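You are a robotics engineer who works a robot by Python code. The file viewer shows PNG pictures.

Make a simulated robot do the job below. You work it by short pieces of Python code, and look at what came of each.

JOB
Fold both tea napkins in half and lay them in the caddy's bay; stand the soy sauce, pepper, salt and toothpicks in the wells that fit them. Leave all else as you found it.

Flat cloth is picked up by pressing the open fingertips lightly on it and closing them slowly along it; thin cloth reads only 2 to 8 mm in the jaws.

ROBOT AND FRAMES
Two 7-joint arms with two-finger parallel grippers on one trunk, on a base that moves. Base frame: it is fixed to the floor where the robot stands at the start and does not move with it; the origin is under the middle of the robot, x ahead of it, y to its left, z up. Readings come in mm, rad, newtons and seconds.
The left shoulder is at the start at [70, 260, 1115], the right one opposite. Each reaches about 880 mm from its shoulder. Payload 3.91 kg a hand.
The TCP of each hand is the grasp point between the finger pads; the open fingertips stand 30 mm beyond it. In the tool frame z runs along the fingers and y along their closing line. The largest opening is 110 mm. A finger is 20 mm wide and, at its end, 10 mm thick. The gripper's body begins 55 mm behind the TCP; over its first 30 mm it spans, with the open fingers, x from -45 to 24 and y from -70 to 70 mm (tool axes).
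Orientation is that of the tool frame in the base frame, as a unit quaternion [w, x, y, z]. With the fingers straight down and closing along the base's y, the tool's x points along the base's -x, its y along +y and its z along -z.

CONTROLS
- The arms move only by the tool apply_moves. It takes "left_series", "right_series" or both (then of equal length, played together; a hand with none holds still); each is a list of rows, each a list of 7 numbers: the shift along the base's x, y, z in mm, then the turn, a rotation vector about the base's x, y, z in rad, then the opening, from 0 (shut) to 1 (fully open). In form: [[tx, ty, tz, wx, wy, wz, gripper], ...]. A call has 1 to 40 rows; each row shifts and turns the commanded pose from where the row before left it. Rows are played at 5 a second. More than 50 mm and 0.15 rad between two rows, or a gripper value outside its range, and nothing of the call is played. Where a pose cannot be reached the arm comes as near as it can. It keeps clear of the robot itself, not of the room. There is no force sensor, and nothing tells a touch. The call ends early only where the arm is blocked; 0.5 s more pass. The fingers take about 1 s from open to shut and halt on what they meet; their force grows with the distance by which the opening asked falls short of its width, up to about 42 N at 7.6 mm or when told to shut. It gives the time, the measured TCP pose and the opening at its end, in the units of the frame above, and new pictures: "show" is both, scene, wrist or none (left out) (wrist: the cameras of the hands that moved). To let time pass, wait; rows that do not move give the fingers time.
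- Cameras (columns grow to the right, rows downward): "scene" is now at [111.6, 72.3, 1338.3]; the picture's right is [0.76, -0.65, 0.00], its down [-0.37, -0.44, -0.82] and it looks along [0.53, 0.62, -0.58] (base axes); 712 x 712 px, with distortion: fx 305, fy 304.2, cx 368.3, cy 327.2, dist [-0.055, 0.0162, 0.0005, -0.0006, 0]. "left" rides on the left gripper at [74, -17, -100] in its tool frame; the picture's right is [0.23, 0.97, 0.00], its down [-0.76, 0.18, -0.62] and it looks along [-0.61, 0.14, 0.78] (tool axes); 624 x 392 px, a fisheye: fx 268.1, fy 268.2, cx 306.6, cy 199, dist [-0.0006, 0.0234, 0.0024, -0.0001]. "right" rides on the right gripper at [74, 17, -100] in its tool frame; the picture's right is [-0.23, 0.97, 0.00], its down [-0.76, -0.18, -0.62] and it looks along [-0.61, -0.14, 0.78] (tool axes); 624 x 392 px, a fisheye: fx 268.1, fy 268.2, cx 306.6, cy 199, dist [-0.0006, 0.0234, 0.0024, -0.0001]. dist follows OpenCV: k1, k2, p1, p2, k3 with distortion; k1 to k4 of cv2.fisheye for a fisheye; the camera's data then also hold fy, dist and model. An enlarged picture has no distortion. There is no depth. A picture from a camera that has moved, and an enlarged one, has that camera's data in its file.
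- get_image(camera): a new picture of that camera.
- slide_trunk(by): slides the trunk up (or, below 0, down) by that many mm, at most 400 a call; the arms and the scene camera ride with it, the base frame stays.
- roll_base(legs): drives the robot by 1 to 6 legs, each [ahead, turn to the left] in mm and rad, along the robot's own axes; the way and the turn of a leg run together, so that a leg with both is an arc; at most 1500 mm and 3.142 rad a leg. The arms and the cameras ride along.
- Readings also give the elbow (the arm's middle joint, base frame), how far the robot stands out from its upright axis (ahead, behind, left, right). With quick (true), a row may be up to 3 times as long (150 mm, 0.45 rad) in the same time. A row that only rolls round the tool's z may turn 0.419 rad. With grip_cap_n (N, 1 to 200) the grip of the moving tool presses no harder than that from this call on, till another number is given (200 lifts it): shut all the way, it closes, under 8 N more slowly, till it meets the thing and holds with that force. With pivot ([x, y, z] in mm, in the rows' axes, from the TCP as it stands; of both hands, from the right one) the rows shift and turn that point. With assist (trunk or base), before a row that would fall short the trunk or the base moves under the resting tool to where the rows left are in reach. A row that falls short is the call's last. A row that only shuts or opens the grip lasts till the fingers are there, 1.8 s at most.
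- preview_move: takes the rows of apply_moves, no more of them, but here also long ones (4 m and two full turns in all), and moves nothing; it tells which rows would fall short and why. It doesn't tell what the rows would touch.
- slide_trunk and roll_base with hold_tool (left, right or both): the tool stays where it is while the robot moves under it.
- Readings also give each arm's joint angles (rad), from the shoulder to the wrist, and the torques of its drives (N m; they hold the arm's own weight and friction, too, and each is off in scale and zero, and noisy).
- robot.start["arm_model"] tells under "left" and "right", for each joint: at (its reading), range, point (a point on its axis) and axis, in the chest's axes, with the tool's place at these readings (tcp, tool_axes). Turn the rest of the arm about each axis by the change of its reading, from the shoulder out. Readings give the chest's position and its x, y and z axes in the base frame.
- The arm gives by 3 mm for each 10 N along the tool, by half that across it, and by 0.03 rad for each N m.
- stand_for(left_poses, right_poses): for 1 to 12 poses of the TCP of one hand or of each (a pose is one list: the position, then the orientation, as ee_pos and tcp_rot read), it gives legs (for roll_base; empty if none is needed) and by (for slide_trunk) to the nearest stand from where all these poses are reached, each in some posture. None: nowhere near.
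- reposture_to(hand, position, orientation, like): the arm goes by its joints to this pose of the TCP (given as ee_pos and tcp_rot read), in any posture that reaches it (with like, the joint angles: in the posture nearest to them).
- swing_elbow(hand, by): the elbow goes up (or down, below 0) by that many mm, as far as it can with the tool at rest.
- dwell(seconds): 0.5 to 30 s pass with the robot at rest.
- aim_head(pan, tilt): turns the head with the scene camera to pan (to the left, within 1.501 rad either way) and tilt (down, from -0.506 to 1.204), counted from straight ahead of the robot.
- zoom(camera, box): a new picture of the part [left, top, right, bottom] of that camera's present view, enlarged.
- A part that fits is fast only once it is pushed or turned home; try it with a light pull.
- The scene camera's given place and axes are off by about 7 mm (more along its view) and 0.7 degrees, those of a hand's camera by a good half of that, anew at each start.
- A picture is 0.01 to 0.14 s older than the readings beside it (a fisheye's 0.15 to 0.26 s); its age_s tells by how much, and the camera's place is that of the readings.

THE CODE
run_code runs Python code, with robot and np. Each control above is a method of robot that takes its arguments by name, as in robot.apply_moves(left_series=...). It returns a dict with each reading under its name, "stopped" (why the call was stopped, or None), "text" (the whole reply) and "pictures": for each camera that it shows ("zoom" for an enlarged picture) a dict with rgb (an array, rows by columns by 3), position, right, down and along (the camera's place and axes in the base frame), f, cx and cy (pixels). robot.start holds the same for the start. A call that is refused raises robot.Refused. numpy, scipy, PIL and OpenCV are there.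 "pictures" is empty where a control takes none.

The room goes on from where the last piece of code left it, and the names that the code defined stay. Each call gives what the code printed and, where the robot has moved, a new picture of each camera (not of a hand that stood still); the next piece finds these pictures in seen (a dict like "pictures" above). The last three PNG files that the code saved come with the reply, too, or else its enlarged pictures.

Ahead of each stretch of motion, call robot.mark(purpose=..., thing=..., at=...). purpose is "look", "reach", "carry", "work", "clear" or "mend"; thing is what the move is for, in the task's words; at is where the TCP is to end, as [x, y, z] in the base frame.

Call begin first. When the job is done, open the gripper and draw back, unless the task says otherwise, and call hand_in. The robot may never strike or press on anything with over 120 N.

Request:
begin()

```text
The code runs in /workdir/runs/start0.
clock: 0.0
left_ee_pos: [431.7, 451.9, 1096.6]
left_tcp_rot: [0.0, 0.0, 1.0, 0.0]
left_grip_width: 110.0
left_joint angles: [-0.307, 2.403, 0.4, 1.874, -1.246, 0.726, 2.302]
left_joint torques: [14.99, 5.39, 4.92, -5.95, 0.04, -0.08, -0.12]
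left_elbow: [185.2, 505.0, 1383.3]
right_ee_pos: [312.2, 47.8, 1192.8]
right_tcp_rot: [0.001, -0.001, 1.0, 0.0]
right_grip_width: 110.0
right_joint angles: [2.613, -0.049, -1.574, 1.728, -1.23, 1.007, -2.749]
right_joint torques: [12.22, 10.3, 5.87, -3.3, 0.08, 0.0, -0.03]
right_elbow: [259.7, -211.6, 1437.7]
trunk travel left (down, up): [-625.0, 315.0]
robot x, y, heading: [0.4, 1.9, -0.004]
stands out: [485.0, 284.0, 589.0, 323.0]
chest position: [0.0, 0.7, 1115.0]
chest axes: [[1.0, 0.0, -0.0001], [0.0, 1.0, -0.0002], [0.0001, 0.0002, 1.0]]
head pan, tilt: [0.864, 0.613]
at 0 s; pictures: scene, right, left
```

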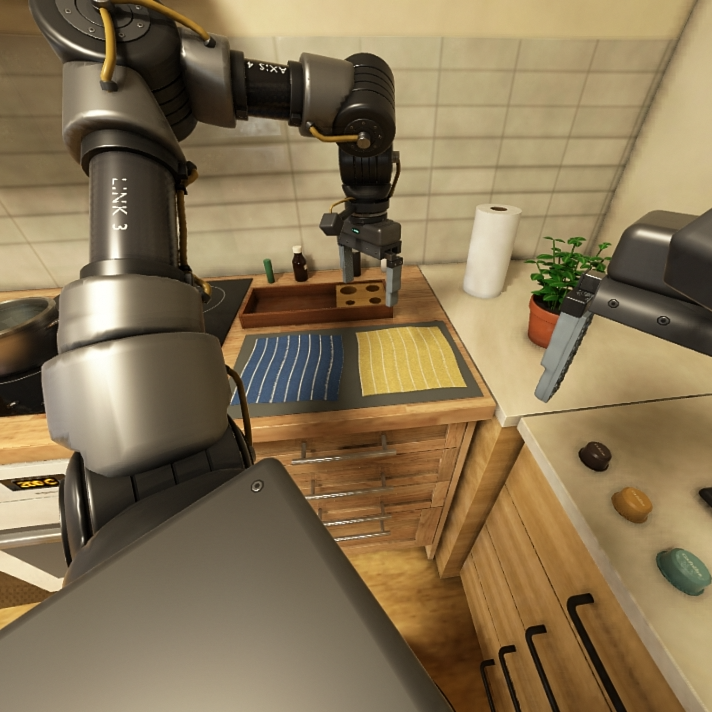

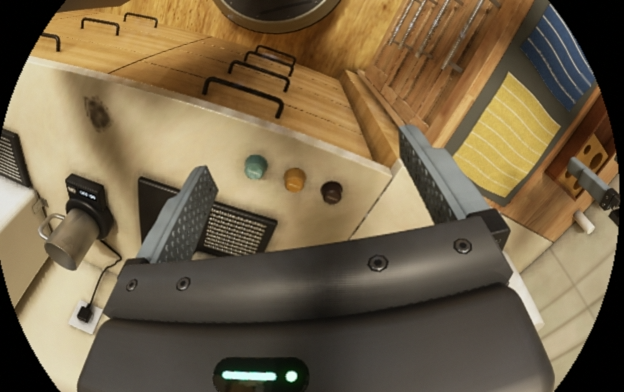

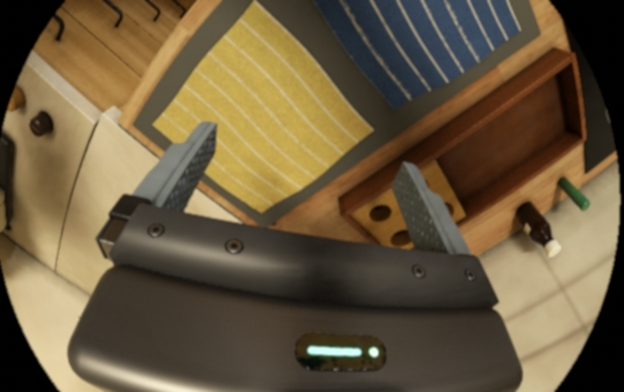

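```python
print(robot.start.keys())
print(robot.start['arm_model'])
for k,v in robot.start['pictures'].items():
    print(k,{a:b for a,b in v.items() if a!='rgb'})
r=robot.zoom(camera='scene',box=[220,220,500,430])
print(r['text'])
print({a:b for a,b in r['pictures']['zoom'].items() if a!='rgb'})
```

```text
dict_keys(['stopped', 'text', 'clock', 'left_ee_pos', 'left_tcp_rot', 'left_grip_width', 'left_joint angles', 'left_joint torques', 'left_elbow', 'right_ee_pos', 'right_tcp_rot', 'right_grip_width', 'right_joint angles', 'right_joint torques', 'right_elbow', 'trunk travel left (down, up)', 'robot x, y, heading', 'stands out', 'chest position', 'chest axes', 'head pan, tilt', 'pictures', 'arm_model'])
{'left': {'at': [-0.30753, 2.40279, 0.39916, 1.87379, -1.24651, 0.72571, 2.30226], 'range': [[-1.15192, 2.96706], [-0.40143, 2.56563], [-2.56563, 2.56563], [0.03491, 2.51327], [-1.46608, 1.46608], [-2.00713, 2.00713], [-3.00197, 3.00197]], 'point': [[69.9, 187.5, 0.1], [69.9, 259.9, 0.1], [95.3, 336.3, 80.1], [184.2, 505.7, 265.9], [396.3, 412.7, 231.2], [430.6, 451.1, 173.2], [430.6, 451.1, 118.2]], 'axis': [[0.0, -1.0, -0.0002], [0.9531, 0.0001, -0.3026], [-0.2237, -0.6732, -0.7048], [0.1827, 0.6813, -0.7088], [-0.4991, -0.5568, -0.664], [-0.7447, 0.6674, 0.0], [-0.0003, -0.0004, 1.0]], 'slides': [False, False, False, False, False, False, False], 'tcp': [430.7, 451.2, -16.8], 'tool_axes': [[-1.0, -0.0008, -0.0003], [-0.0008, 1.0, 0.0004], [0.0003, 0.0004, -1.0]]}, 'right': {'at': [2.61328, -0.04887, -1.57411, 1.7277, -1.23028, 1.00618, -2.74942], 'range': [[-1.15192, 2.96706], [-0.40143, 2.56563], [-2.56563, 2.56563], [0.03491, 2.51327], [-1.46608, 1.46608], [-2.00713, 2.00713], [-3.00197, 3.00197]], 'point': [[69.9, -188.0, 0.0], [69.9, -260.4, 0.0], [127.0, -254.9,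 98.0], [259.6, -211.0, 325.1], [251.7, 22.5, 310.0], [312.2, 47.7, 268.6], [312.3, 47.7, 213.6]], 'axis': [[0.0, -1.0, -0.0002], [0.8638, 0.0001, -0.5039], [0.5033, 0.0487, 0.8627], [-0.8638, 0.0032, 0.5038], [0.4937, 0.2043, 0.8453], [-0.383, 0.9237, 0.0005], [0.0007, 0.0008, -1.0]], 'slides': [False, False, False, False, False, False, False], 'tcp': [312.3, 47.8, 78.6], 'tool_axes': [[-1.0, -0.001, -0.0007], [-0.001, 1.0, 0.0008], [0.0007, 0.0008, -1.0]]}}
scene {'position': array([ 111.6,   72.3, 1338.3]), 'right': array([ 0.7607, -0.6491,  0.    ]), 'down': array([-0.3738, -0.4381, -0.8176]), 'along': array([ 0.5307,  0.6219, -0.5758]), 'f': 305.0, 'cx': 368.3, 'cy': 327.2, 'fy': 304.2, 'dist': array([-0.055 ,  0.0162,  0.0005, -0.0006,  0.    ]), 'model': 'radial', 'age_s': 0.021}
right {'position': array([ 239.4,   64.6, 1295.2]), 'right': array([0.2274, 0.9738, 0.001 ]), 'down': array([ 0.7616, -0.1785,  0.623 ]), 'along': array([ 0.6069, -0.1409, -0.7823]), 'f': 268.1, 'cx': 306.6, 'cy': 199.0, 'fy': 268.2, 'dist': array([-0.0006,  0.0234,  0.0024, -0.0001]), 'model': 'fisheye', 'age_s': 0.229}
left {'position': array([ 356.6,  434.1, 1198.1]), 'right': array([-2.288e-01,  9.735e-01,  6.000e-04]), 'down': array([0.7609, 0.1784, 0.6238]), 'along': array([ 0.6072,  0.1432, -0.7815]), 'f': 268.1, 'cx': 306.6, 'cy': 199.0, 'fy': 268.2, 'dist': array([-0.0006,  0.0234,  0.0024, -0.0001]), 'model': 'fisheye', 'age_s': 0.17}
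2.50 times; it has an f, cx and cy of its own
{'position': array([ 111.6,   72.3, 1338.3]), 'right': array([ 0.7607, -0.6491,  0.    ]), 'down': array([-0.3738, -0.4381, -0.8176]), 'along': array([ 0.5307,  0.6219, -0.5758]), 'f': 762.1, 'cx': 377.1, 'cy': 361.8, 'age_s': 0.021}
at 0 s; pictures: 002_zoom.png
```

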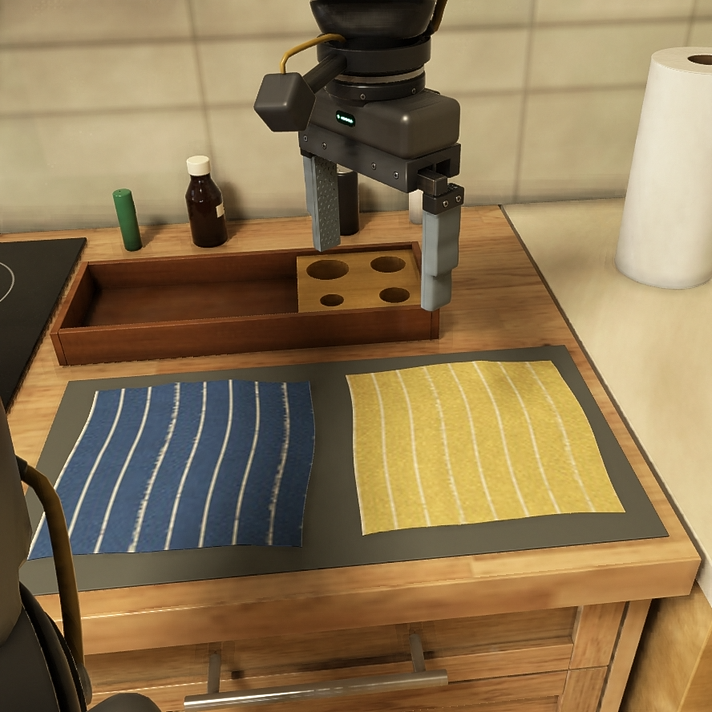

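```python
import cv2, pickle
from PIL import Image, ImageDraw
from scipy.spatial.transform import Rotation as Rot
np.set_printoptions(precision=3,suppress=True,linewidth=150)
def ray(c,u,v):
    fy=c.get('fy',c['f'])
    K=np.array([[c['f'],0,c['cx']],[0,fy,c['cy']],[0,0,1.]])
    p=np.array([[[u,v]]],float)
    if 'dist' in c and c.get('model')=='fisheye':
        x,y=(u-c['cx'])/c['f'],(v-c['cy'])/fy
        td=np.hypot(x,y); t=td; k=c['dist']
        for i in range(20):
            t=td/(1+k[0]*t**2+k[1]*t**4+k[2]*t**6+k[3]*t**8)
        d=np.array([np.sin(t)*x/td,np.sin(t)*y/td,np.cos(t)]) if td>1e-9 else np.array([0,0,1.])
    elif 'dist' in c:
        q=cv2.undistortPointsIter(p,K,np.array(c['dist']),None,None,(3,100,1e-9))[0,0]; d=np.array([q[0],q[1],1])
    else:
        d=np.array([(u-c['cx'])/c['f'],(v-c['cy'])/fy,1])
    w=d[0]*np.array(c['right'])+d[1]*np.array(c['down'])+d[2]*np.array(c['along'])
    return np.array(c['position'],float),w/np.linalg.norm(w)
def onz(c,u,v,z):
    o,d=ray(c,u,v); return o+d*(z-o[2])/d[2]
def tri(obs):
    A=np.zeros((3,3));b=np.zeros(3);R=[]
    for c,u,v in obs:
        o,d=ray(c,u,v);M=np.eye(3)-np.outer(d,d);A+=M;b+=M@o;R.append((o,M))
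    p=np.linalg.solve(A,b)
    return p,[round(float(np.linalg.norm(M@(p-o))),1) for o,M in R]
def proj(c,P):
    q=np.array(P,float)-c['position']; x,y,z=q@c['right'],q@c['down'],q@c['along']
    fy=c.get('fy',c['f'])
    if c.get('model')=='fisheye' and 'dist' in c:
        r=np.hypot(x,y);t=np.arctan2(r,z);k=c['dist'];td=t*(1+k[0]*t**2+k[1]*t**4+k[2]*t**6+k[3]*t**8)
        return np.array([c['cx']+c['f']*td*x/r,c['cy']+fy*td*y/r])
    x/=z;y/=z
    if 'dist' in c:
        k1,k2,p1,p2,k3=c['dist'];r2=x*x+y*y;s=1+k1*r2+k2*r2*r2+k3*r2**3
        x,y=x*s+2*p1*x*y+p2*(r2+2*x*x),y*s+p1*(r2+2*y*y)+2*p2*x*y
    return np.array([c['cx']+c['f']*x,c['cy']+fy*y])
def Z(cam,box,name=None):
    c=robot.zoom(camera=cam,box=box)['pictures']['zoom']
    if name: Image.fromarray(c['rgb']).save(name+'.png')
    return c
z0=r['pictures']['zoom']
zl1=Z('left',[320,30,624,290],'zl1')
zl2=Z('left',[100,0,420,260],'zl2')
zr1=Z('right',[420,0,624,260],'zr1')
for c in (zl1,zl2,zr1): print({a:b for a,b in c.items() if a!='rgb'},c['rgb'].shape)
```

```text
{'position': array([ 356.6,  434.1, 1198.1]), 'right': array([-0.229,  0.974,  0.001]), 'down': array([0.761, 0.178, 0.624]), 'along': array([ 0.607,  0.143, -0.781]), 'f': 145.5, 'cx': 311.8, 'cy': 311.8, 'age_s': 0.17} (624, 624, 3)
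{'position': array([ 356.6,  434.1, 1198.1]), 'right': array([-0.229,  0.974,  0.001]), 'down': array([0.761, 0.178, 0.624]), 'along': array([ 0.607,  0.143, -0.781]), 'f': 350.3, 'cx': 428.8, 'cy': 467.7, 'age_s': 0.17} (624, 624, 3)
{'position': array([ 239.4,   64.6, 1295.2]), 'right': array([0.227, 0.974, 0.001]), 'down': array([ 0.762, -0.178,  0.623]), 'along': array([ 0.607, -0.141, -0.782]), 'f': 145.5, 'cx': 311.8, 'cy': 311.8, 'age_s': 0.229} (624, 624, 3)
at 0 s; pictures: zl1.png, zl2.png, zr1.png
```

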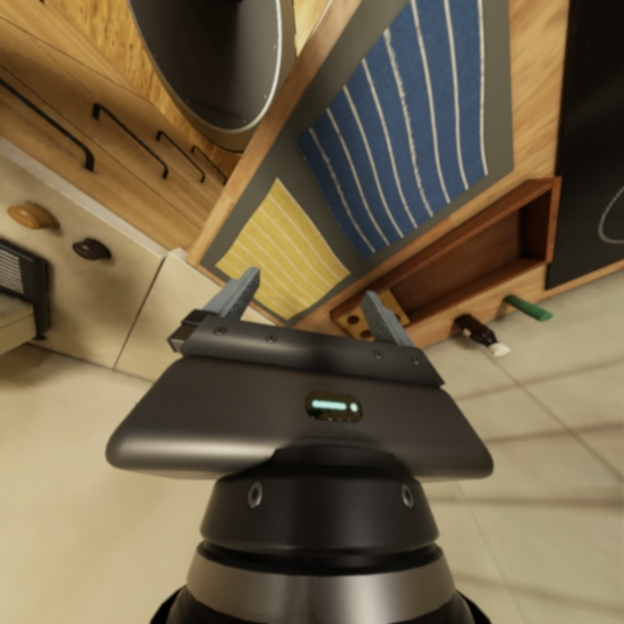

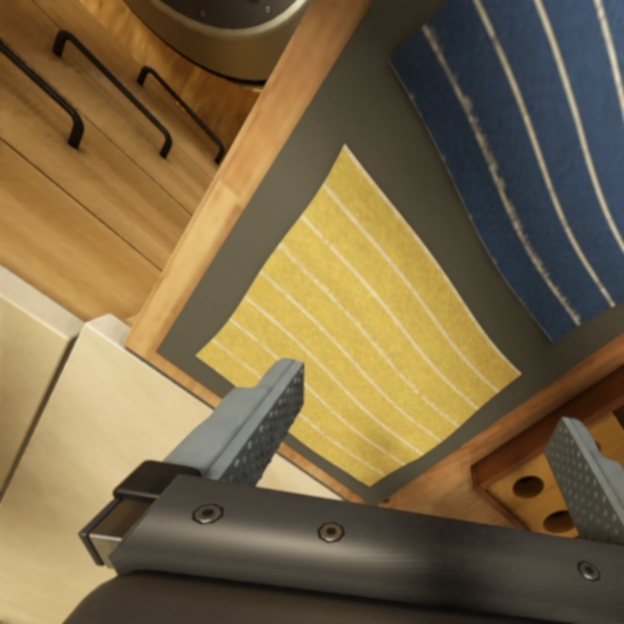

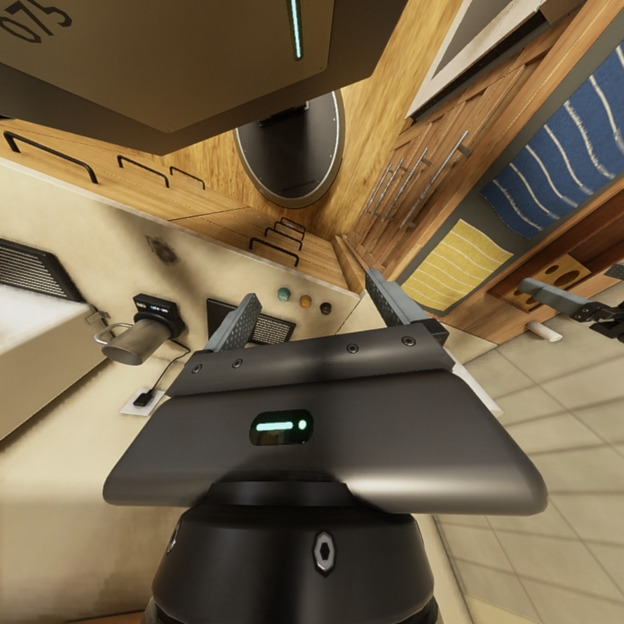

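```python
pairs={'ynl':((362,535),(345,145)),'ynr':((626,512),(196,355)),'yfl':((346,376),(521,374)),'yfr':((551,361),(371,486)),'bnr':((302,546),(390,62)),'bfr':((309,382),(553,341)),'matnr':((669,536),(158,351)),'matfr':((565,346),(372,505)),'ctr':((700,556),(127,347))}
for k,(a,b) in pairs.items():
    print(k,tri([(z0,*a),(zl2,*b)]))
z1=Z('scene',[250,235,420,335],'z1')
z2=Z('scene',[330,230,420,320],'z2')
z3=Z('scene',[230,230,340,340],'z3')
```

```text
ynl (array([351.684, 377.259, 907.281]), [4.2, 4.2])
ynr (array([516.836, 262.694, 905.73 ]), [6.8, 6.8])
yfl (array([465.047, 538.881, 909.407]), [4.5, 4.5])
yfr (array([634.501, 429.116, 903.534]), [6.6, 6.6])
bnr (array([311.992, 398.438, 907.08 ]), [4.3, 4.3])
bfr (array([431.323, 551.878, 912.027]), [4.3, 4.3])
matnr (array([522.891, 229.068, 902.423]), [7.3, 7.3])
matfr (array([662.5  , 434.305, 905.867]), [6.9, 6.9])
ctr (array([524.832, 203.993, 901.639]), [6.6, 6.6])
at 0 s; pictures: z1.png, z2.png, z3.png
```

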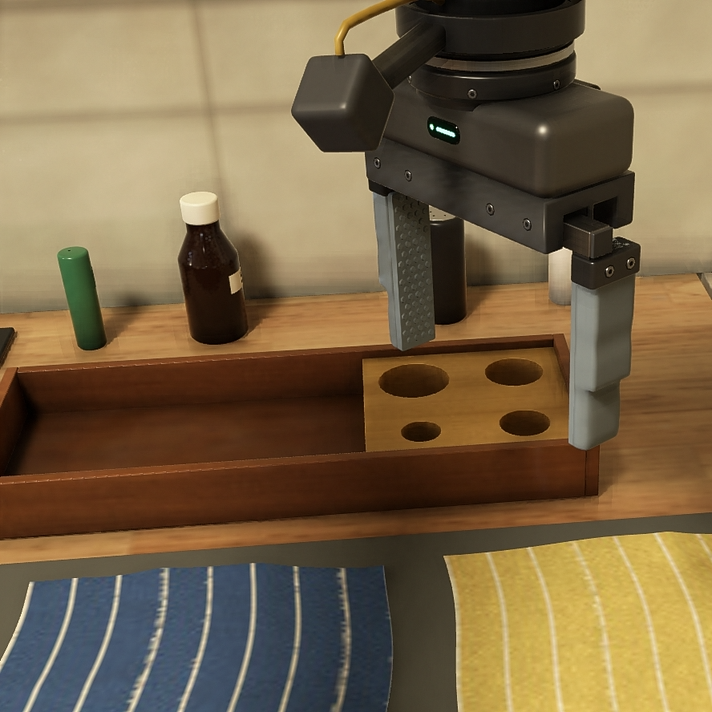

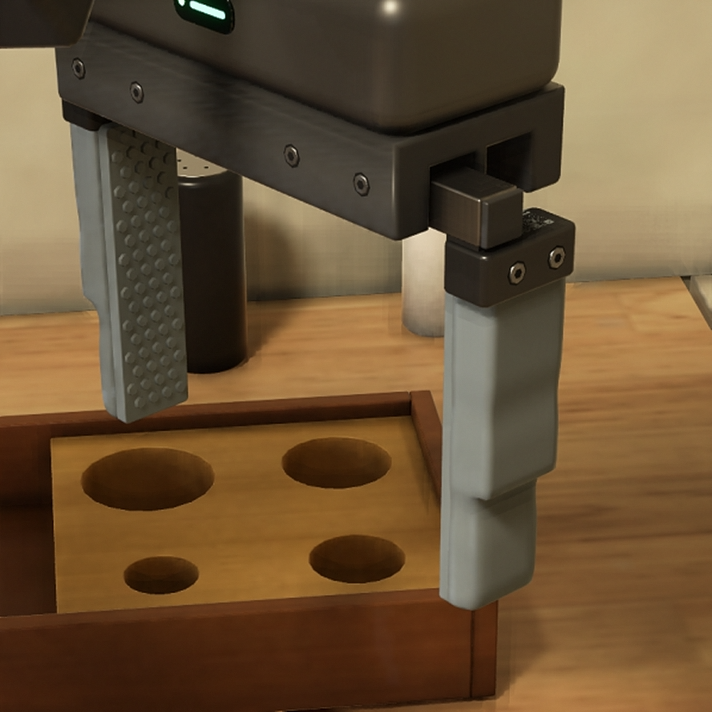

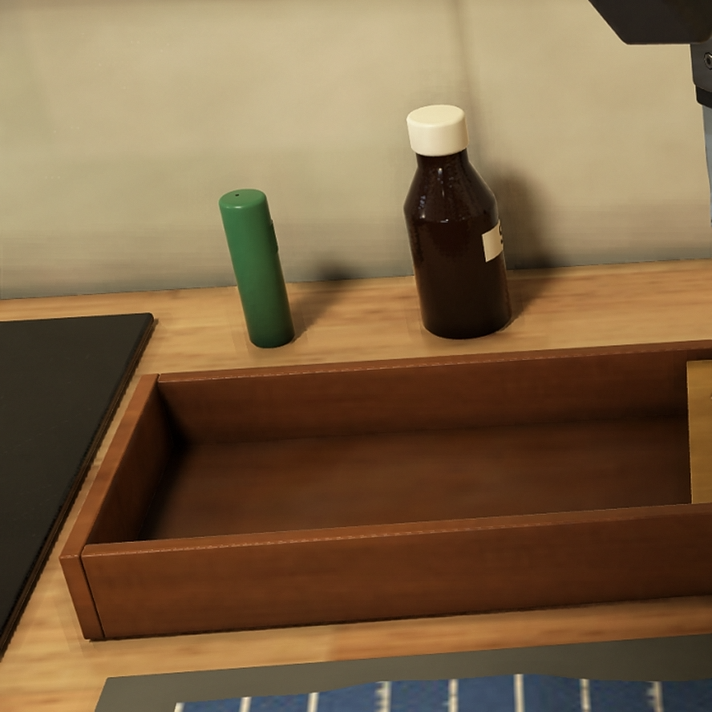

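```python
TH=0.97
def frame(th):
    return np.array([np.sin(th),-np.cos(th),0]),np.array([np.cos(th),np.sin(th),0])
U,V=frame(TH); ZZ=np.array([0,0,1.])
def W(u,v,z): return u*U+v*V+z*ZZ
def C(p): return np.array([p@U,p@V,p[2]])
def projN(c,P):
    q=P-c['position']; x,y,z=q@c['right'],q@c['down'],q@c['along']
    fy=c.get('fy',c['f'])
    if c.get('model')=='fisheye' and 'dist' in c:
        r=np.hypot(x,y)+1e-9;t=np.arctan2(r,z);k=c['dist'];td=t*(1+k[0]*t**2+k[1]*t**4+k[2]*t**6+k[3]*t**8)
        return c['cx']+c['f']*td*x/r,c['cy']+fy*td*y/r
    bad=z<=1e-3
    z=np.where(bad,1,z);x=x/z;y=y/z
    if 'dist' in c:
        k1,k2,p1,p2,k3=c['dist'];r2=x*x+y*y;s=1+k1*r2+k2*r2*r2+k3*r2**3
        x,y=x*s+2*p1*x*y+p2*(r2+2*x*x),y*s+p1*(r2+2*y*y)+2*p2*x*y
    return np.where(bad,-10,c['cx']+c['f']*x),np.where(bad,-10,c['cy']+fy*y)
def top(c,z,ur,vr,s=1.5,name=None,grid=50):
    us=np.arange(ur[0],ur[1],1/s);vs=np.arange(vr[1],vr[0],-1/s)
    uu,vv=np.meshgrid(us,vs);P=uu[...,None]*U+vv[...,None]*V+z*ZZ
    a,b=projN(c,P)
    im=cv2.remap(c['rgb'],a.astype(np.float32),b.astype(np.float32),cv2.INTER_CUBIC)
    I=Image.fromarray(im);d=ImageDraw.Draw(I,'RGBA')
    if grid:
        for u in range(int(np.ceil(ur[0]/grid))*grid,ur[1],grid):
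            d.line([((u-ur[0])*s,0),((u-ur[0])*s,I.size[1])],fill=(0,255,255,70));d.text(((u-ur[0])*s+2,2),str(u),fill=(255,255,255,255))
        for v in range(int(np.ceil(vr[0]/grid))*grid,vr[1],grid):
            d.line([(0,(vr[1]-v)*s),(I.size[0],(vr[1]-v)*s)],fill=(0,255,255,70));d.text((2,(vr[1]-v)*s+2),str(v),fill=(255,255,255,255))
    if name:I.save(name+'.png')
    return im
S0=robot.start['pictures']
top(z0,903,(-250,400),(430,1050),1.5,'t1')
top(S0['left'],903,(-250,400),(430,1050),1.5,'t2')
top(S0['scene'],903,(-600,900),(-300,1100),0.6,'t3',100);
```

```text
at 0 s; pictures: t1.png, t2.png, t3.png
```

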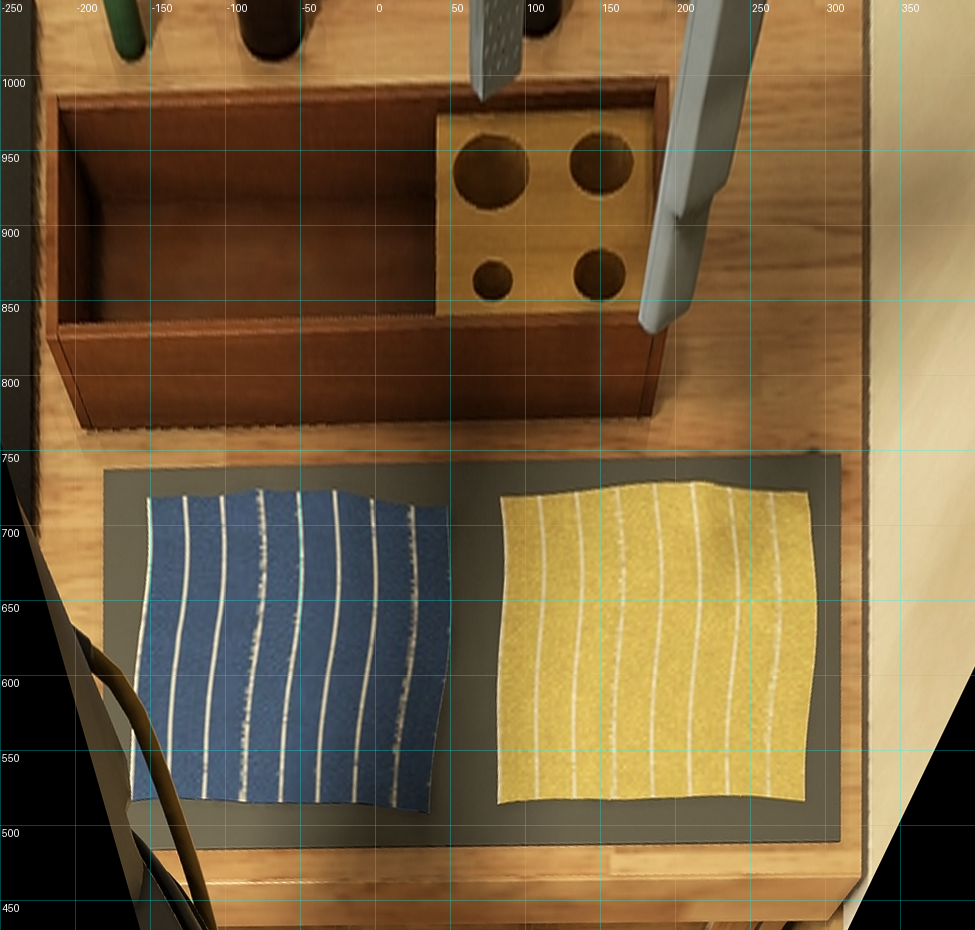

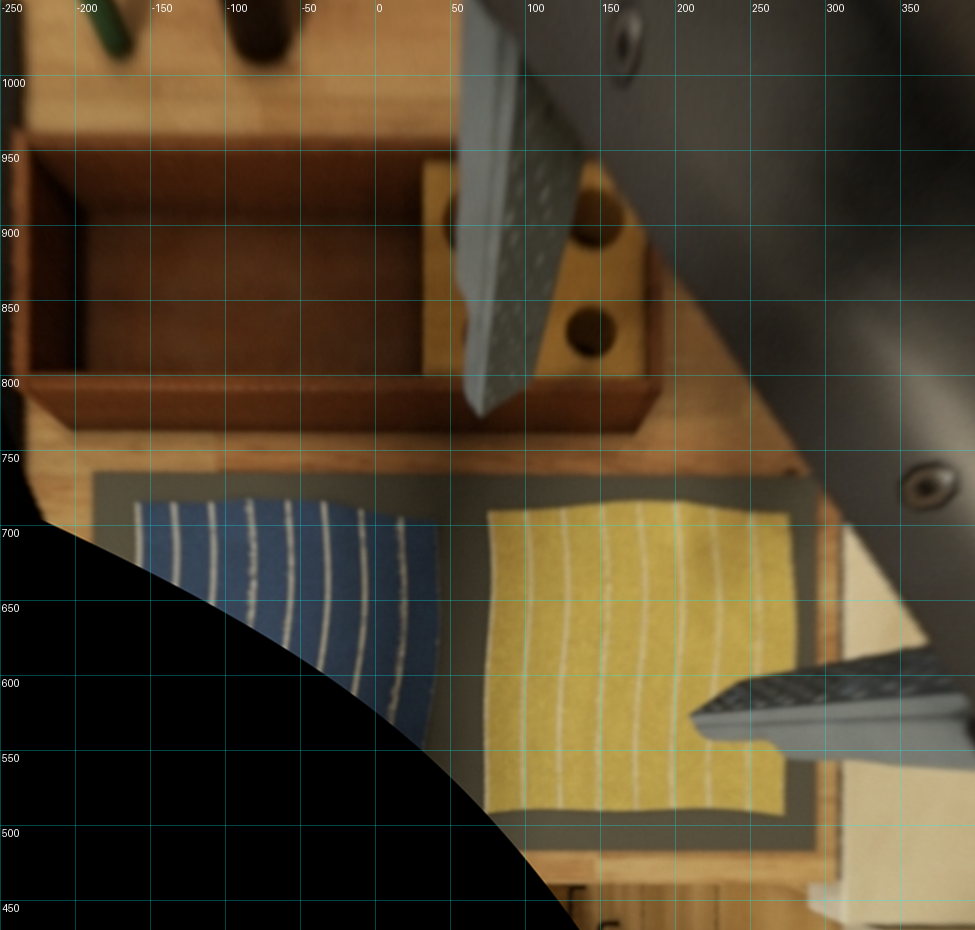

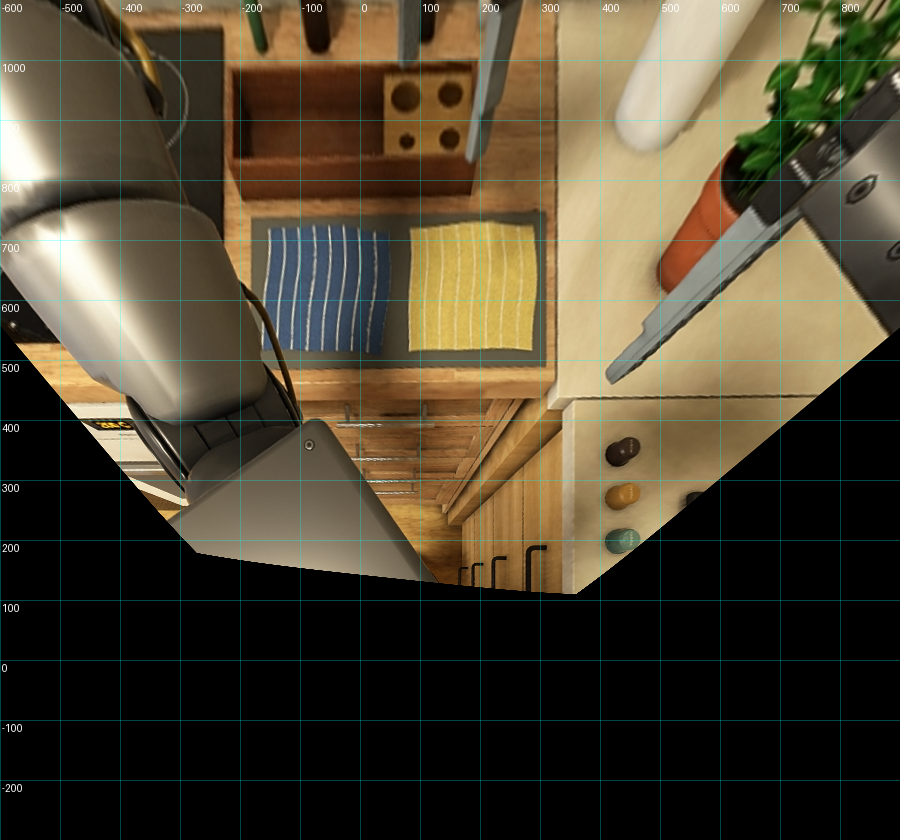

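```python
za=Z('right',[160,0,440,130],'za')
zb=Z('scene',[250,380,620,712],'zb')
zc=Z('left',[60,0,260,120],'zc')
for c in (za,zb,zc): print(c['f'],c['cx'],c['cy'])
```

```text
435.7 330.2 593.2
561.1 226.9 -34.6
317.8 681.3 681.3
at 0 s; pictures: za.png, zb.png, zc.png
```

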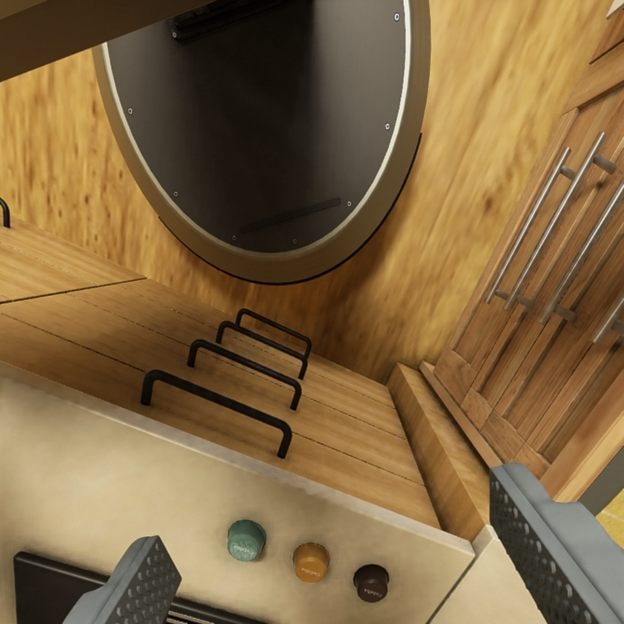

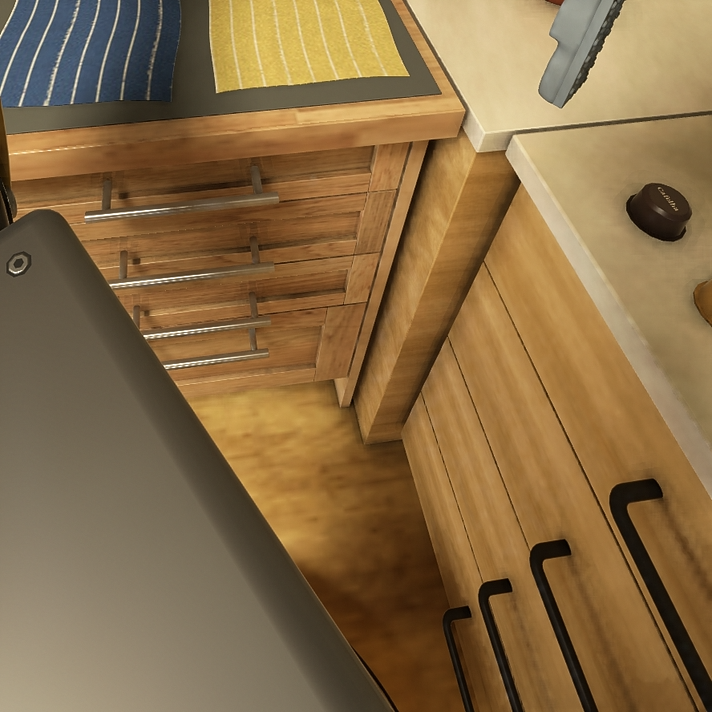

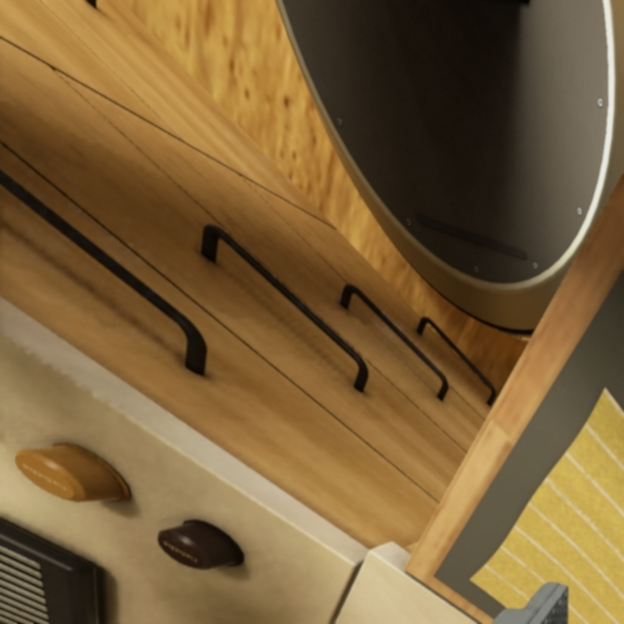

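```python
print('screw',tri([(za,387,126),(zc,600,103)]),tri([(za,349,203),(zc,579,211)]),tri([(za,294,241),(zc,535,265)]))
# handles front
print('top handle r end',[C(tri([(zb,278,200),(za,598,340)])[0])],tri([(zb,278,200),(za,598,340)])[1])
for a,b in [((274,266),(543,321)),((270,321),(508,305)),((268,353),(487,301))]:
    p,e=tri([(zb,*a),(za,*b)]);print(C(p),e)
for a,b in [((618,492),(287,428)),((536,550),(299,386)),((484,587),(306,359)),((447,614),(309,342))]:
    p,e=tri([(zb,*a),(za,*b)]);print('side',C(p),e)
for zz in (60,100,150,200):
    print(zz,[np.round(np.hypot(*onz(za,u,v,zz)[:2])) for u,v in [(280,284),(421,135),(160,218),(360,245),(430,50),(97,70)]])
top(S0['right'],60,(-700,600),(-600,700),0.6,'t3',100);
AM=robot.start['arm_model']
def fk(hand,q,full=False):
    m=AM[hand];R=np.eye(3);t=np.zeros(3);pts=[];axs=[]
    for i in range(7):
        a=np.array(m['axis'][i]);a=a/np.linalg.norm(a);p=np.array(m['point'][i])
        pts.append(R@p+t);axs.append(R@a)
        Ri=Rot.from_rotvec(a*(q[i]-m['at'][i])).as_matrix()
        t=t+R@(p-Ri@p);R=R@Ri
    P=R@np.array(m['tcp'])+t; T=R@np.array(m['tool_axes']).T
    return (P,T,pts,axs) if full else (P,T)
rng=np.random.default_rng(0)
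from scipy.optimize import least_squares,minimize
m=AM['left'];lo,hi=np.array(m['range']).T
res=minimize(lambda q:-np.linalg.norm(fk('left',q,True)[2][5]-np.array([69.9,259.9,0])),m['at'],bounds=list(zip(lo,hi)))
print(res.fun,res.x)
```

```text
screw (array([ 78.021, 212.782, 336.603]), [51.6, 51.6]) (array([140.215, 146.939, 192.541]), [55.5, 55.5]) (array([176.106,   5.53 , -14.675]), [40.4, 40.4])
top handle r end [array([134.967, 443.42 , 825.984])] [5.1, 5.1]
[135.876 438.612 704.368] [4.6, 4.6]
[133.568 427.577 598.612] [5.9, 5.9]
[136.484 432.4   491.675] [5.6, 5.6]
side [309.517 197.863 854.778] [2.9, 2.9]
side [310.032 199.048 685.034] [4.5, 4.5]
side [305.608 198.728 535.179] [6.1, 6.1]
side [308.363 198.163 364.934] [5.9, 5.9]
60 [np.float64(287.0), np.float64(301.0), np.float64(301.0), np.float64(284.0), np.float64(306.0), np.float64(315.0)]
100 [np.float64(285.0), np.float64(297.0), np.float64(292.0), np.float64(283.0), np.float64(299.0), np.float64(301.0)]
150 [np.float64(282.0), np.float64(291.0), np.float64(281.0), np.float64(281.0), np.float64(290.0), np.float64(282.0)]
200 [np.float64(280.0), np.float64(285.0), np.float64(271.0), np.float64(280.0), np.float64(281.0), np.float64(265.0)]
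-690.9552138980074 [0.02  2.566 1.353 0.182 0.001 0.726 2.302]
at 0 s; pictures: t3.png
```

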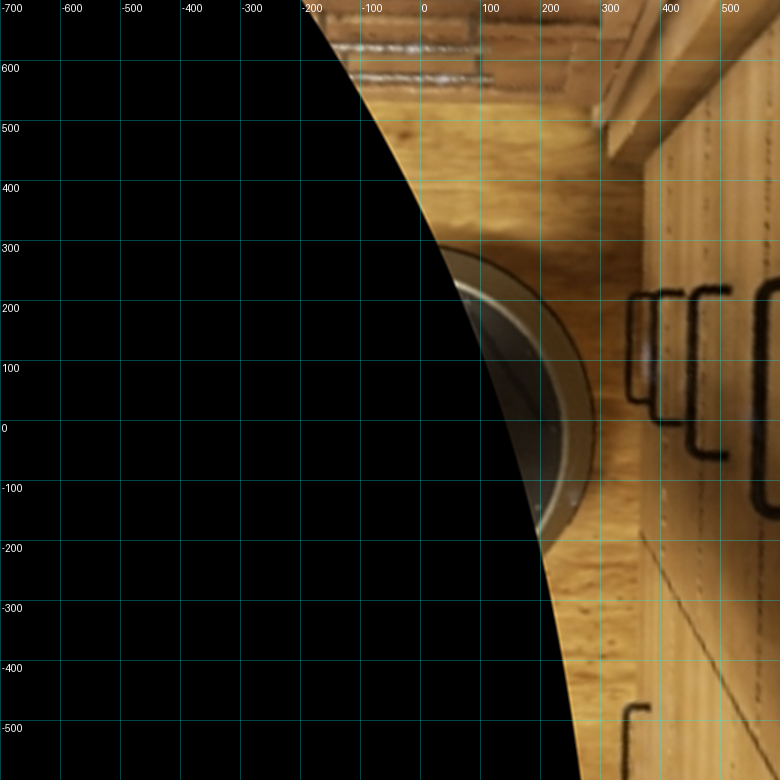

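```python
zd=Z('scene',[0,230,260,490],'zd')
ze=Z('scene',[0,400,260,660],'ze')
zf=Z('left',[420,0,624,200],'zf')
for c in (zd,ze,zf): print(c['f'],c['cx'],c['cy'])
s=S0['scene']
print(C(onz(s,20,368,910)),C(onz(s,0,372,910)))
for z in (980,1000,1030,1060): print(z,C(onz(s,57,305,z)),C(onz(s,0,335,z)),C(onz(s,20,296,z)))
```

```text
785.5 992.7 268.3
786.8 993.7 -188.9
254.0 79.1 544.6
[-637.499  655.954  910.   ] [-669.206  647.028  910.   ]
980 [-623.393  799.283  980.   ] [-651.972  681.587  980.   ] [-753.354  858.329  980.   ]
1000 [-585.739  761.518 1000.   ] [-612.722  650.392 1000.   ] [-708.446  817.269 1000.   ]
1030 [-529.257  704.871 1030.   ] [-553.847  603.599 1030.   ] [-641.083  755.678 1030.   ]
1060 [-472.775  648.224 1060.   ] [-494.973  556.806 1060.   ] [-573.719  694.087 1060.   ]
at 0 s; pictures: zd.png, ze.png, zf.png
```

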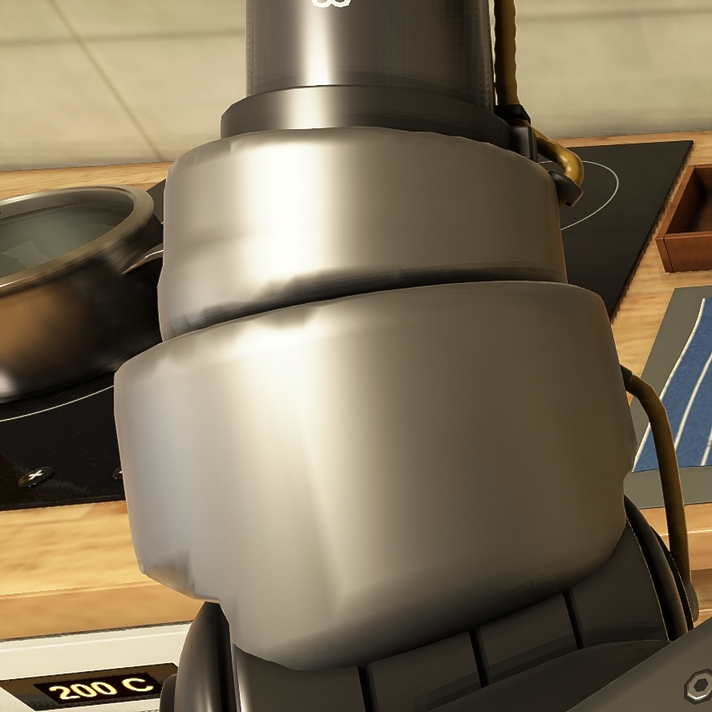

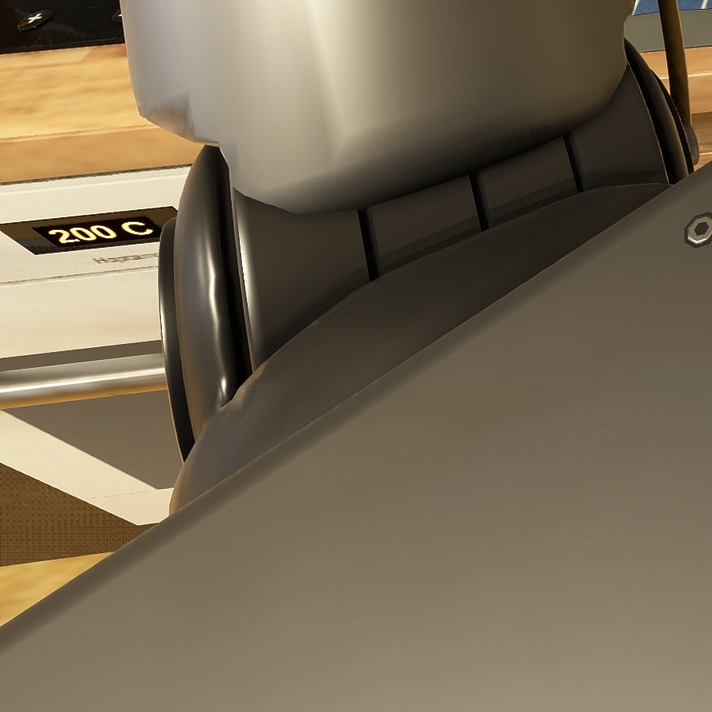

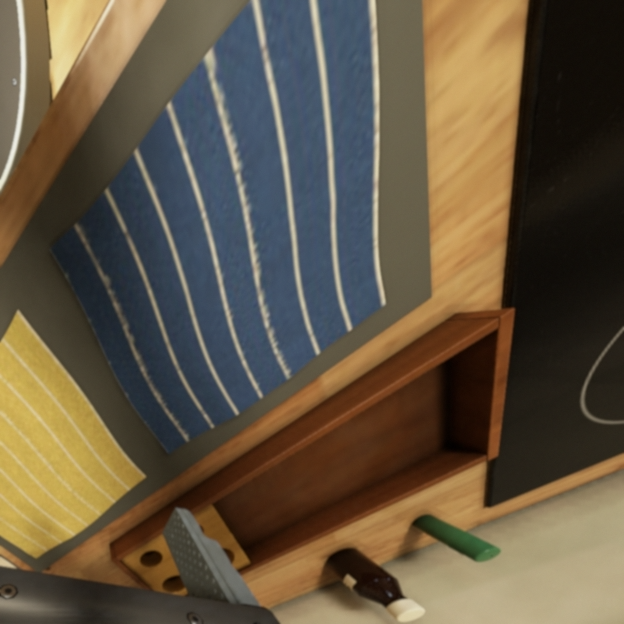

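```python
def ik(hand,P,T,q0,w=0.02):
    m=AM[hand];lo,hi=np.array(m['range']).T
    q0=np.clip(q0,lo+1e-3,hi-1e-3)
    def f(q):
        p,t=fk(hand,q)
        return np.r_[(p-P)/100,Rot.from_matrix(t@T.T).as_rotvec()*2,w*(q-q0)]
    r=least_squares(f,q0,bounds=(lo,hi))
    return r.x,np.linalg.norm(r.fun[:3])*100,np.linalg.norm(r.fun[3:6])/2
def Tdown(xdir):
    x=np.array([xdir[0],xdir[1],0.]);x/=np.linalg.norm(x);z=np.array([0,0,-1.]);return np.c_[x,np.cross(z,x),z]
def quat(T):
    x,y,z,w=Rot.from_matrix(T).as_quat();return [w,x,y,z]
def Tq(q): return Rot.from_quat([q[1],q[2],q[3],q[0]]).as_matrix()
def sols(hand,P,T,n=14):
    m=AM[hand];lo,hi=np.array(m['range']).T;out=[]
    for i in range(n):
        q,e,er=ik(hand,np.array(P,float),T,rng.uniform(lo,hi),0.001)
        if e<1 and er<.01: out.append((q,fk(hand,q,True)[2][3]))
    return out
for hand,sg in (('left',1),('right',-1)):
    for P in ([447,70*sg,-182],[718,70*sg,-165]):
        print(hand,P)
        for q,e in sols(hand,P,Tdown([0,sg])): print('  ',q,e.round())
```

```text
left [447, 70, -182]
   [ 1.842  0.205 -1.633  1.947 -1.466  0.245  1.746] [433. 307.  99.]
left [718, 70, -165]
   [ 1.329 -0.279 -0.111  0.597  0.117 -1.938 -1.383] [430. 152. -57.]
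   [ 1.526 -0.221  0.089  0.169 -0.673 -1.73  -0.688] [441. 180.  15.]
right [447, -70, -182]
   [ 1.842  0.204 -1.633  1.946 -1.466  0.245  1.747] [ 433. -307.   99.]
   [ 1.842  0.204 -1.633  1.946 -1.466  0.245  1.747] [ 433. -307.   99.]
   [ 1.842  0.204 -1.633  1.946 -1.466  0.245  1.747] [ 433. -307.   99.]
   [ 1.89   0.201 -1.701  1.954 -1.392  0.266  1.757] [ 429. -306.  115.]
right [718, -70, -165]
   [ 1.33  -0.277 -0.045  0.597 -0.061 -1.937 -1.234] [ 430. -156.  -57.]
at 0 s; pictures: none, as the robot has not moved
```

```python
lo,hi=np.array(AM['left']['range']).T
def best(hand,P,T,seeds):
    out=[]
    for q0 in seeds:
        cons={'type':'eq','fun':lambda x:np.r_[(fk(hand,x[:7])[0]-P)/100,Rot.from_matrix(fk(hand,x[:7])[1]@T.T).as_rotvec()]}
        c2={'type':'ineq','fun':lambda x:np.r_[x[:7]-lo-x[7],hi-x[:7]-x[7]]}
        q,e,er=ik(hand,np.array(P,float),T,np.array(q0),0.002)
        r=minimize(lambda x:-x[7],np.r_[q,0],constraints=[cons,c2],method='SLSQP',options={'maxiter':40})
        if np.abs(cons['fun'](r.x)).max()<1e-2: out.append((round(r.x[7],2),r.x[:7].round(2),fk(hand,r.x[:7],True)[2][3].round()))
    return out
def tilt(T,a): return Rot.from_rotvec([0,-a,0]).as_matrix()@T   # fingers forward (robot frame)
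seeds=[[1.9,0.2,-1.7,1.9,-1.3,0.26,1.7]]
import time;t=time.time()
for dz in (0,100):
  print('trunk',dz)
  for name,hand,P,a in [('blue','left',[447,70,935],0),('blue up','left',[447,70,1080],0),('lay','left',[718,85,950],0.15),('over','left',[620,85,1070],0.1),('yel L','left',[447,-170,935],0),('yel L up','left',[447,-170,1080],0),('yel R','right',[447,-310,935],0),('yel R up','right',[447,-310,1080],0)]:
    sg=1 if hand=='left' else -1
    print(name,best(hand,np.array(P)-[0,0,1115+dz],tilt(Tdown([0,sg]),a),seeds))
print(time.time()-t)
```

```text
trunk 0
blue [(np.float64(0.5), array([ 2.15,  0.13, -2.07,  1.99, -0.97,  0.36,  1.83]), array([395., 281., 194.]))]
blue up [(np.float64(0.5), array([ 2.47,  0.14, -2.06,  1.87, -0.97,  0.75,  1.74]), array([317., 287., 287.]))]
lay [(np.float64(0.07), array([ 1.84, -0.25, -2.49,  0.49, -1.12,  0.88,  0.89]), array([425., 149.,  74.]))]
over [(np.float64(0.31), array([ 2.25, -0.03, -2.25,  1.17, -1.15,  0.79,  1.17]), array([377., 224., 221.]))]
yel L [(np.float64(-0.07), array([ 1.91, -0.47, -1.75,  1.11, -1.4 ,  0.42,  1.59]), array([376.,  60., 104.]))]
yel L up [(np.float64(-0.09), array([ 2.48, -0.49, -2.16,  1.19, -0.72,  1.09,  1.94]), array([281.,  59., 243.]))]
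yel R [(np.float64(0.32), array([ 2.23,  0.73, -2.24,  2.15, -1.15,  0.29,  1.32]), array([ 317., -495.,  167.]))]
yel R up [(np.float64(0.26), array([ 2.59,  0.64, -2.31,  2.02, -1.21,  0.68,  1.2 ]), array([ 253., -468.,  260.]))]
trunk 100
blue [(np.float64(0.47), array([ 1.9 ,  0.11, -2.1 ,  1.95, -1.  ,  0.13,  1.79]), array([434., 273., 107.]))]
blue up [(np.float64(0.51), array([ 2.25,  0.14, -2.06,  1.98, -0.96,  0.48,  1.82]), array([373., 285., 228.]))]
lay [(np.float64(0.17), array([ 1.66, -0.23, -2.4 ,  0.45, -1.08,  0.68,  0.88]), array([434., 153.,  11.]))]
over [(np.float64(0.38), array([ 2.08,  0.03, -2.19,  1.3 , -1.09,  0.55,  1.27]), array([410., 246., 168.]))]
yel L [(np.float64(-0.08), array([ 1.59, -0.48, -1.67,  1.01, -1.49,  0.08,  1.49]), array([391.,  58.,   4.]))]
yel L up [(np.float64(-0.07), array([ 2.08, -0.48, -1.83,  1.14, -1.3 ,  0.62,  1.64]), array([355.,  60., 151.]))]
yel R [(np.float64(0.36), array([ 1.94,  0.75, -2.21,  2.11, -1.11,  0.04,  1.29]), array([ 352., -499.,   89.]))]
yel R up [(np.float64(0.31), array([ 2.35,  0.71, -2.26,  2.13, -1.16,  0.41,  1.3 ]), array([ 298., -490.,  199.]))]
5.400367021560669
at 0 s; pictures: none, as the robot has not moved
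```

```python
def Tt(sg,fwd=0,inw=0):
    # fingers lean forward by fwd, and toward the other hand by inw (robot frame)
    return Rot.from_rotvec([-sg*inw,0,0]).as_matrix()@Rot.from_rotvec([0,-fwd,0]).as_matrix()@Tdown([0,sg])
print(Tt(1,.1,.2)[:,2])
for u0,v0 in ((0,168),(-15,168)):
 for dz in (60,):
  print('stand',u0,v0,'trunk',dz)
  for name,hand,P,a,b in [('lay R','right',[0,883,950],0.15,0),('lay R','right',[0,883,950],0.15,0.15),('lay R','right',[0,883,950],0.25,0.15),('lay L','left',[-150,883,950],0.15,0),('over R','right',[0,790,1070],0.1,0.1),('yel L','left',[105,612,935],0,0),('yel L up','left',[105,612,1080],0,0),('yel R','right',[255,612,935],0,0),('blue R','right',[15,612,935],0,0)]:
    sg=1 if hand=='left' else -1
    print(name,a,b,best(hand,np.array([P[1]-v0,-(P[0]-u0),P[2]-1115-dz]),Tt(sg,a,b),seeds))
```

```text
[ 0.1   -0.198 -0.975]
stand 0 168 trunk 60
lay R 0.15 0 [(np.float64(-0.26), array([ 1.7 , -0.43, -2.82,  0.36, -0.73,  1.07,  1.32]), array([411., -94.,  14.]))]
lay R 0.15 0.15 [(np.float64(0.09), array([ 1.74, -0.32, -2.48,  0.47, -0.86,  0.86,  1.16]), array([ 423., -125.,   34.]))]
lay R 0.25 0.15 [(np.float64(0.19), array([ 1.79, -0.21, -2.29,  0.72, -0.88,  0.55,  1.19]), array([ 430., -157.,   59.]))]
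lay L 0.15 0 [(np.float64(0.33), array([ 1.79, -0.01, -2.24,  0.74, -1.14,  0.53,  0.84]), array([443., 231.,  64.]))]
over R 0.1 0.1 [(np.float64(0.29), array([ 2.06, -0.12, -2.06,  1.06, -1.18,  0.63,  1.24]), array([ 406., -190.,  163.]))]
yel L 0 0 [(np.float64(0.13), array([ 1.78, -0.28, -1.77,  1.44, -1.34,  0.24,  1.73]), array([419., 128.,  70.]))]
yel L up 0 0 [(np.float64(0.14), array([ 2.14, -0.26, -1.74,  1.41, -1.33,  0.59,  1.7 ]), array([374., 131., 188.]))]
yel R 0 0 [(np.float64(0.35), array([ 2.01,  0.61, -2.15,  2.16, -1.12,  0.13,  1.47]), array([ 370., -457.,  124.]))]
blue R 0 0 [(np.float64(0.4), array([ 1.94, -0.  , -1.99,  1.86, -1.07,  0.24,  1.85]), array([ 427., -231.,  127.]))]
stand -15 168 trunk 60
lay R 0.15 0 [(np.float64(-0.17), array([ 1.74, -0.39, -2.74,  0.44, -0.79,  0.99,  1.26]), array([ 415., -106.,   29.]))]
lay R 0.15 0.15 [(np.float64(0.14), array([ 1.76, -0.26, -2.42,  0.56, -0.87,  0.8 ,  1.15]), array([ 428., -143.,   45.]))]
lay R 0.25 0.15 [(np.float64(0.24), array([ 1.77, -0.17, -2.19,  0.73, -0.96,  0.48,  1.11]), array([ 435., -173.,   57.]))]
lay L 0.15 0 [(np.float64(0.32), array([ 1.78, -0.05, -2.24,  0.7 , -1.14,  0.54,  0.85]), array([442., 216.,  60.]))]
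over R 0.1 0.1 [(np.float64(0.33), array([ 2.08, -0.08, -2.08,  1.12, -1.14,  0.63,  1.26]), array([ 405., -205.,  169.]))]
yel L 0 0 [(np.float64(0.08), array([ 1.76, -0.32, -1.74,  1.37, -1.38,  0.22,  1.69]), array([415., 113.,  61.]))]
yel L up 0 0 [(np.float64(0.09), array([ 2.12, -0.31, -1.72,  1.33, -1.38,  0.59,  1.66]), array([371., 115., 180.]))]
yel R 0 0 [(np.float64(0.35), array([ 2.03,  0.65, -2.17,  2.16, -1.12,  0.13,  1.43]), array([ 362., -469.,  124.]))]
blue R 0 0 [(np.float64(0.43), array([ 1.96,  0.03, -2.02,  1.9 , -1.04,  0.24,  1.85]), array([ 425., -243.,  133.]))]
at 0 s; pictures: none, as the robot has not moved
```

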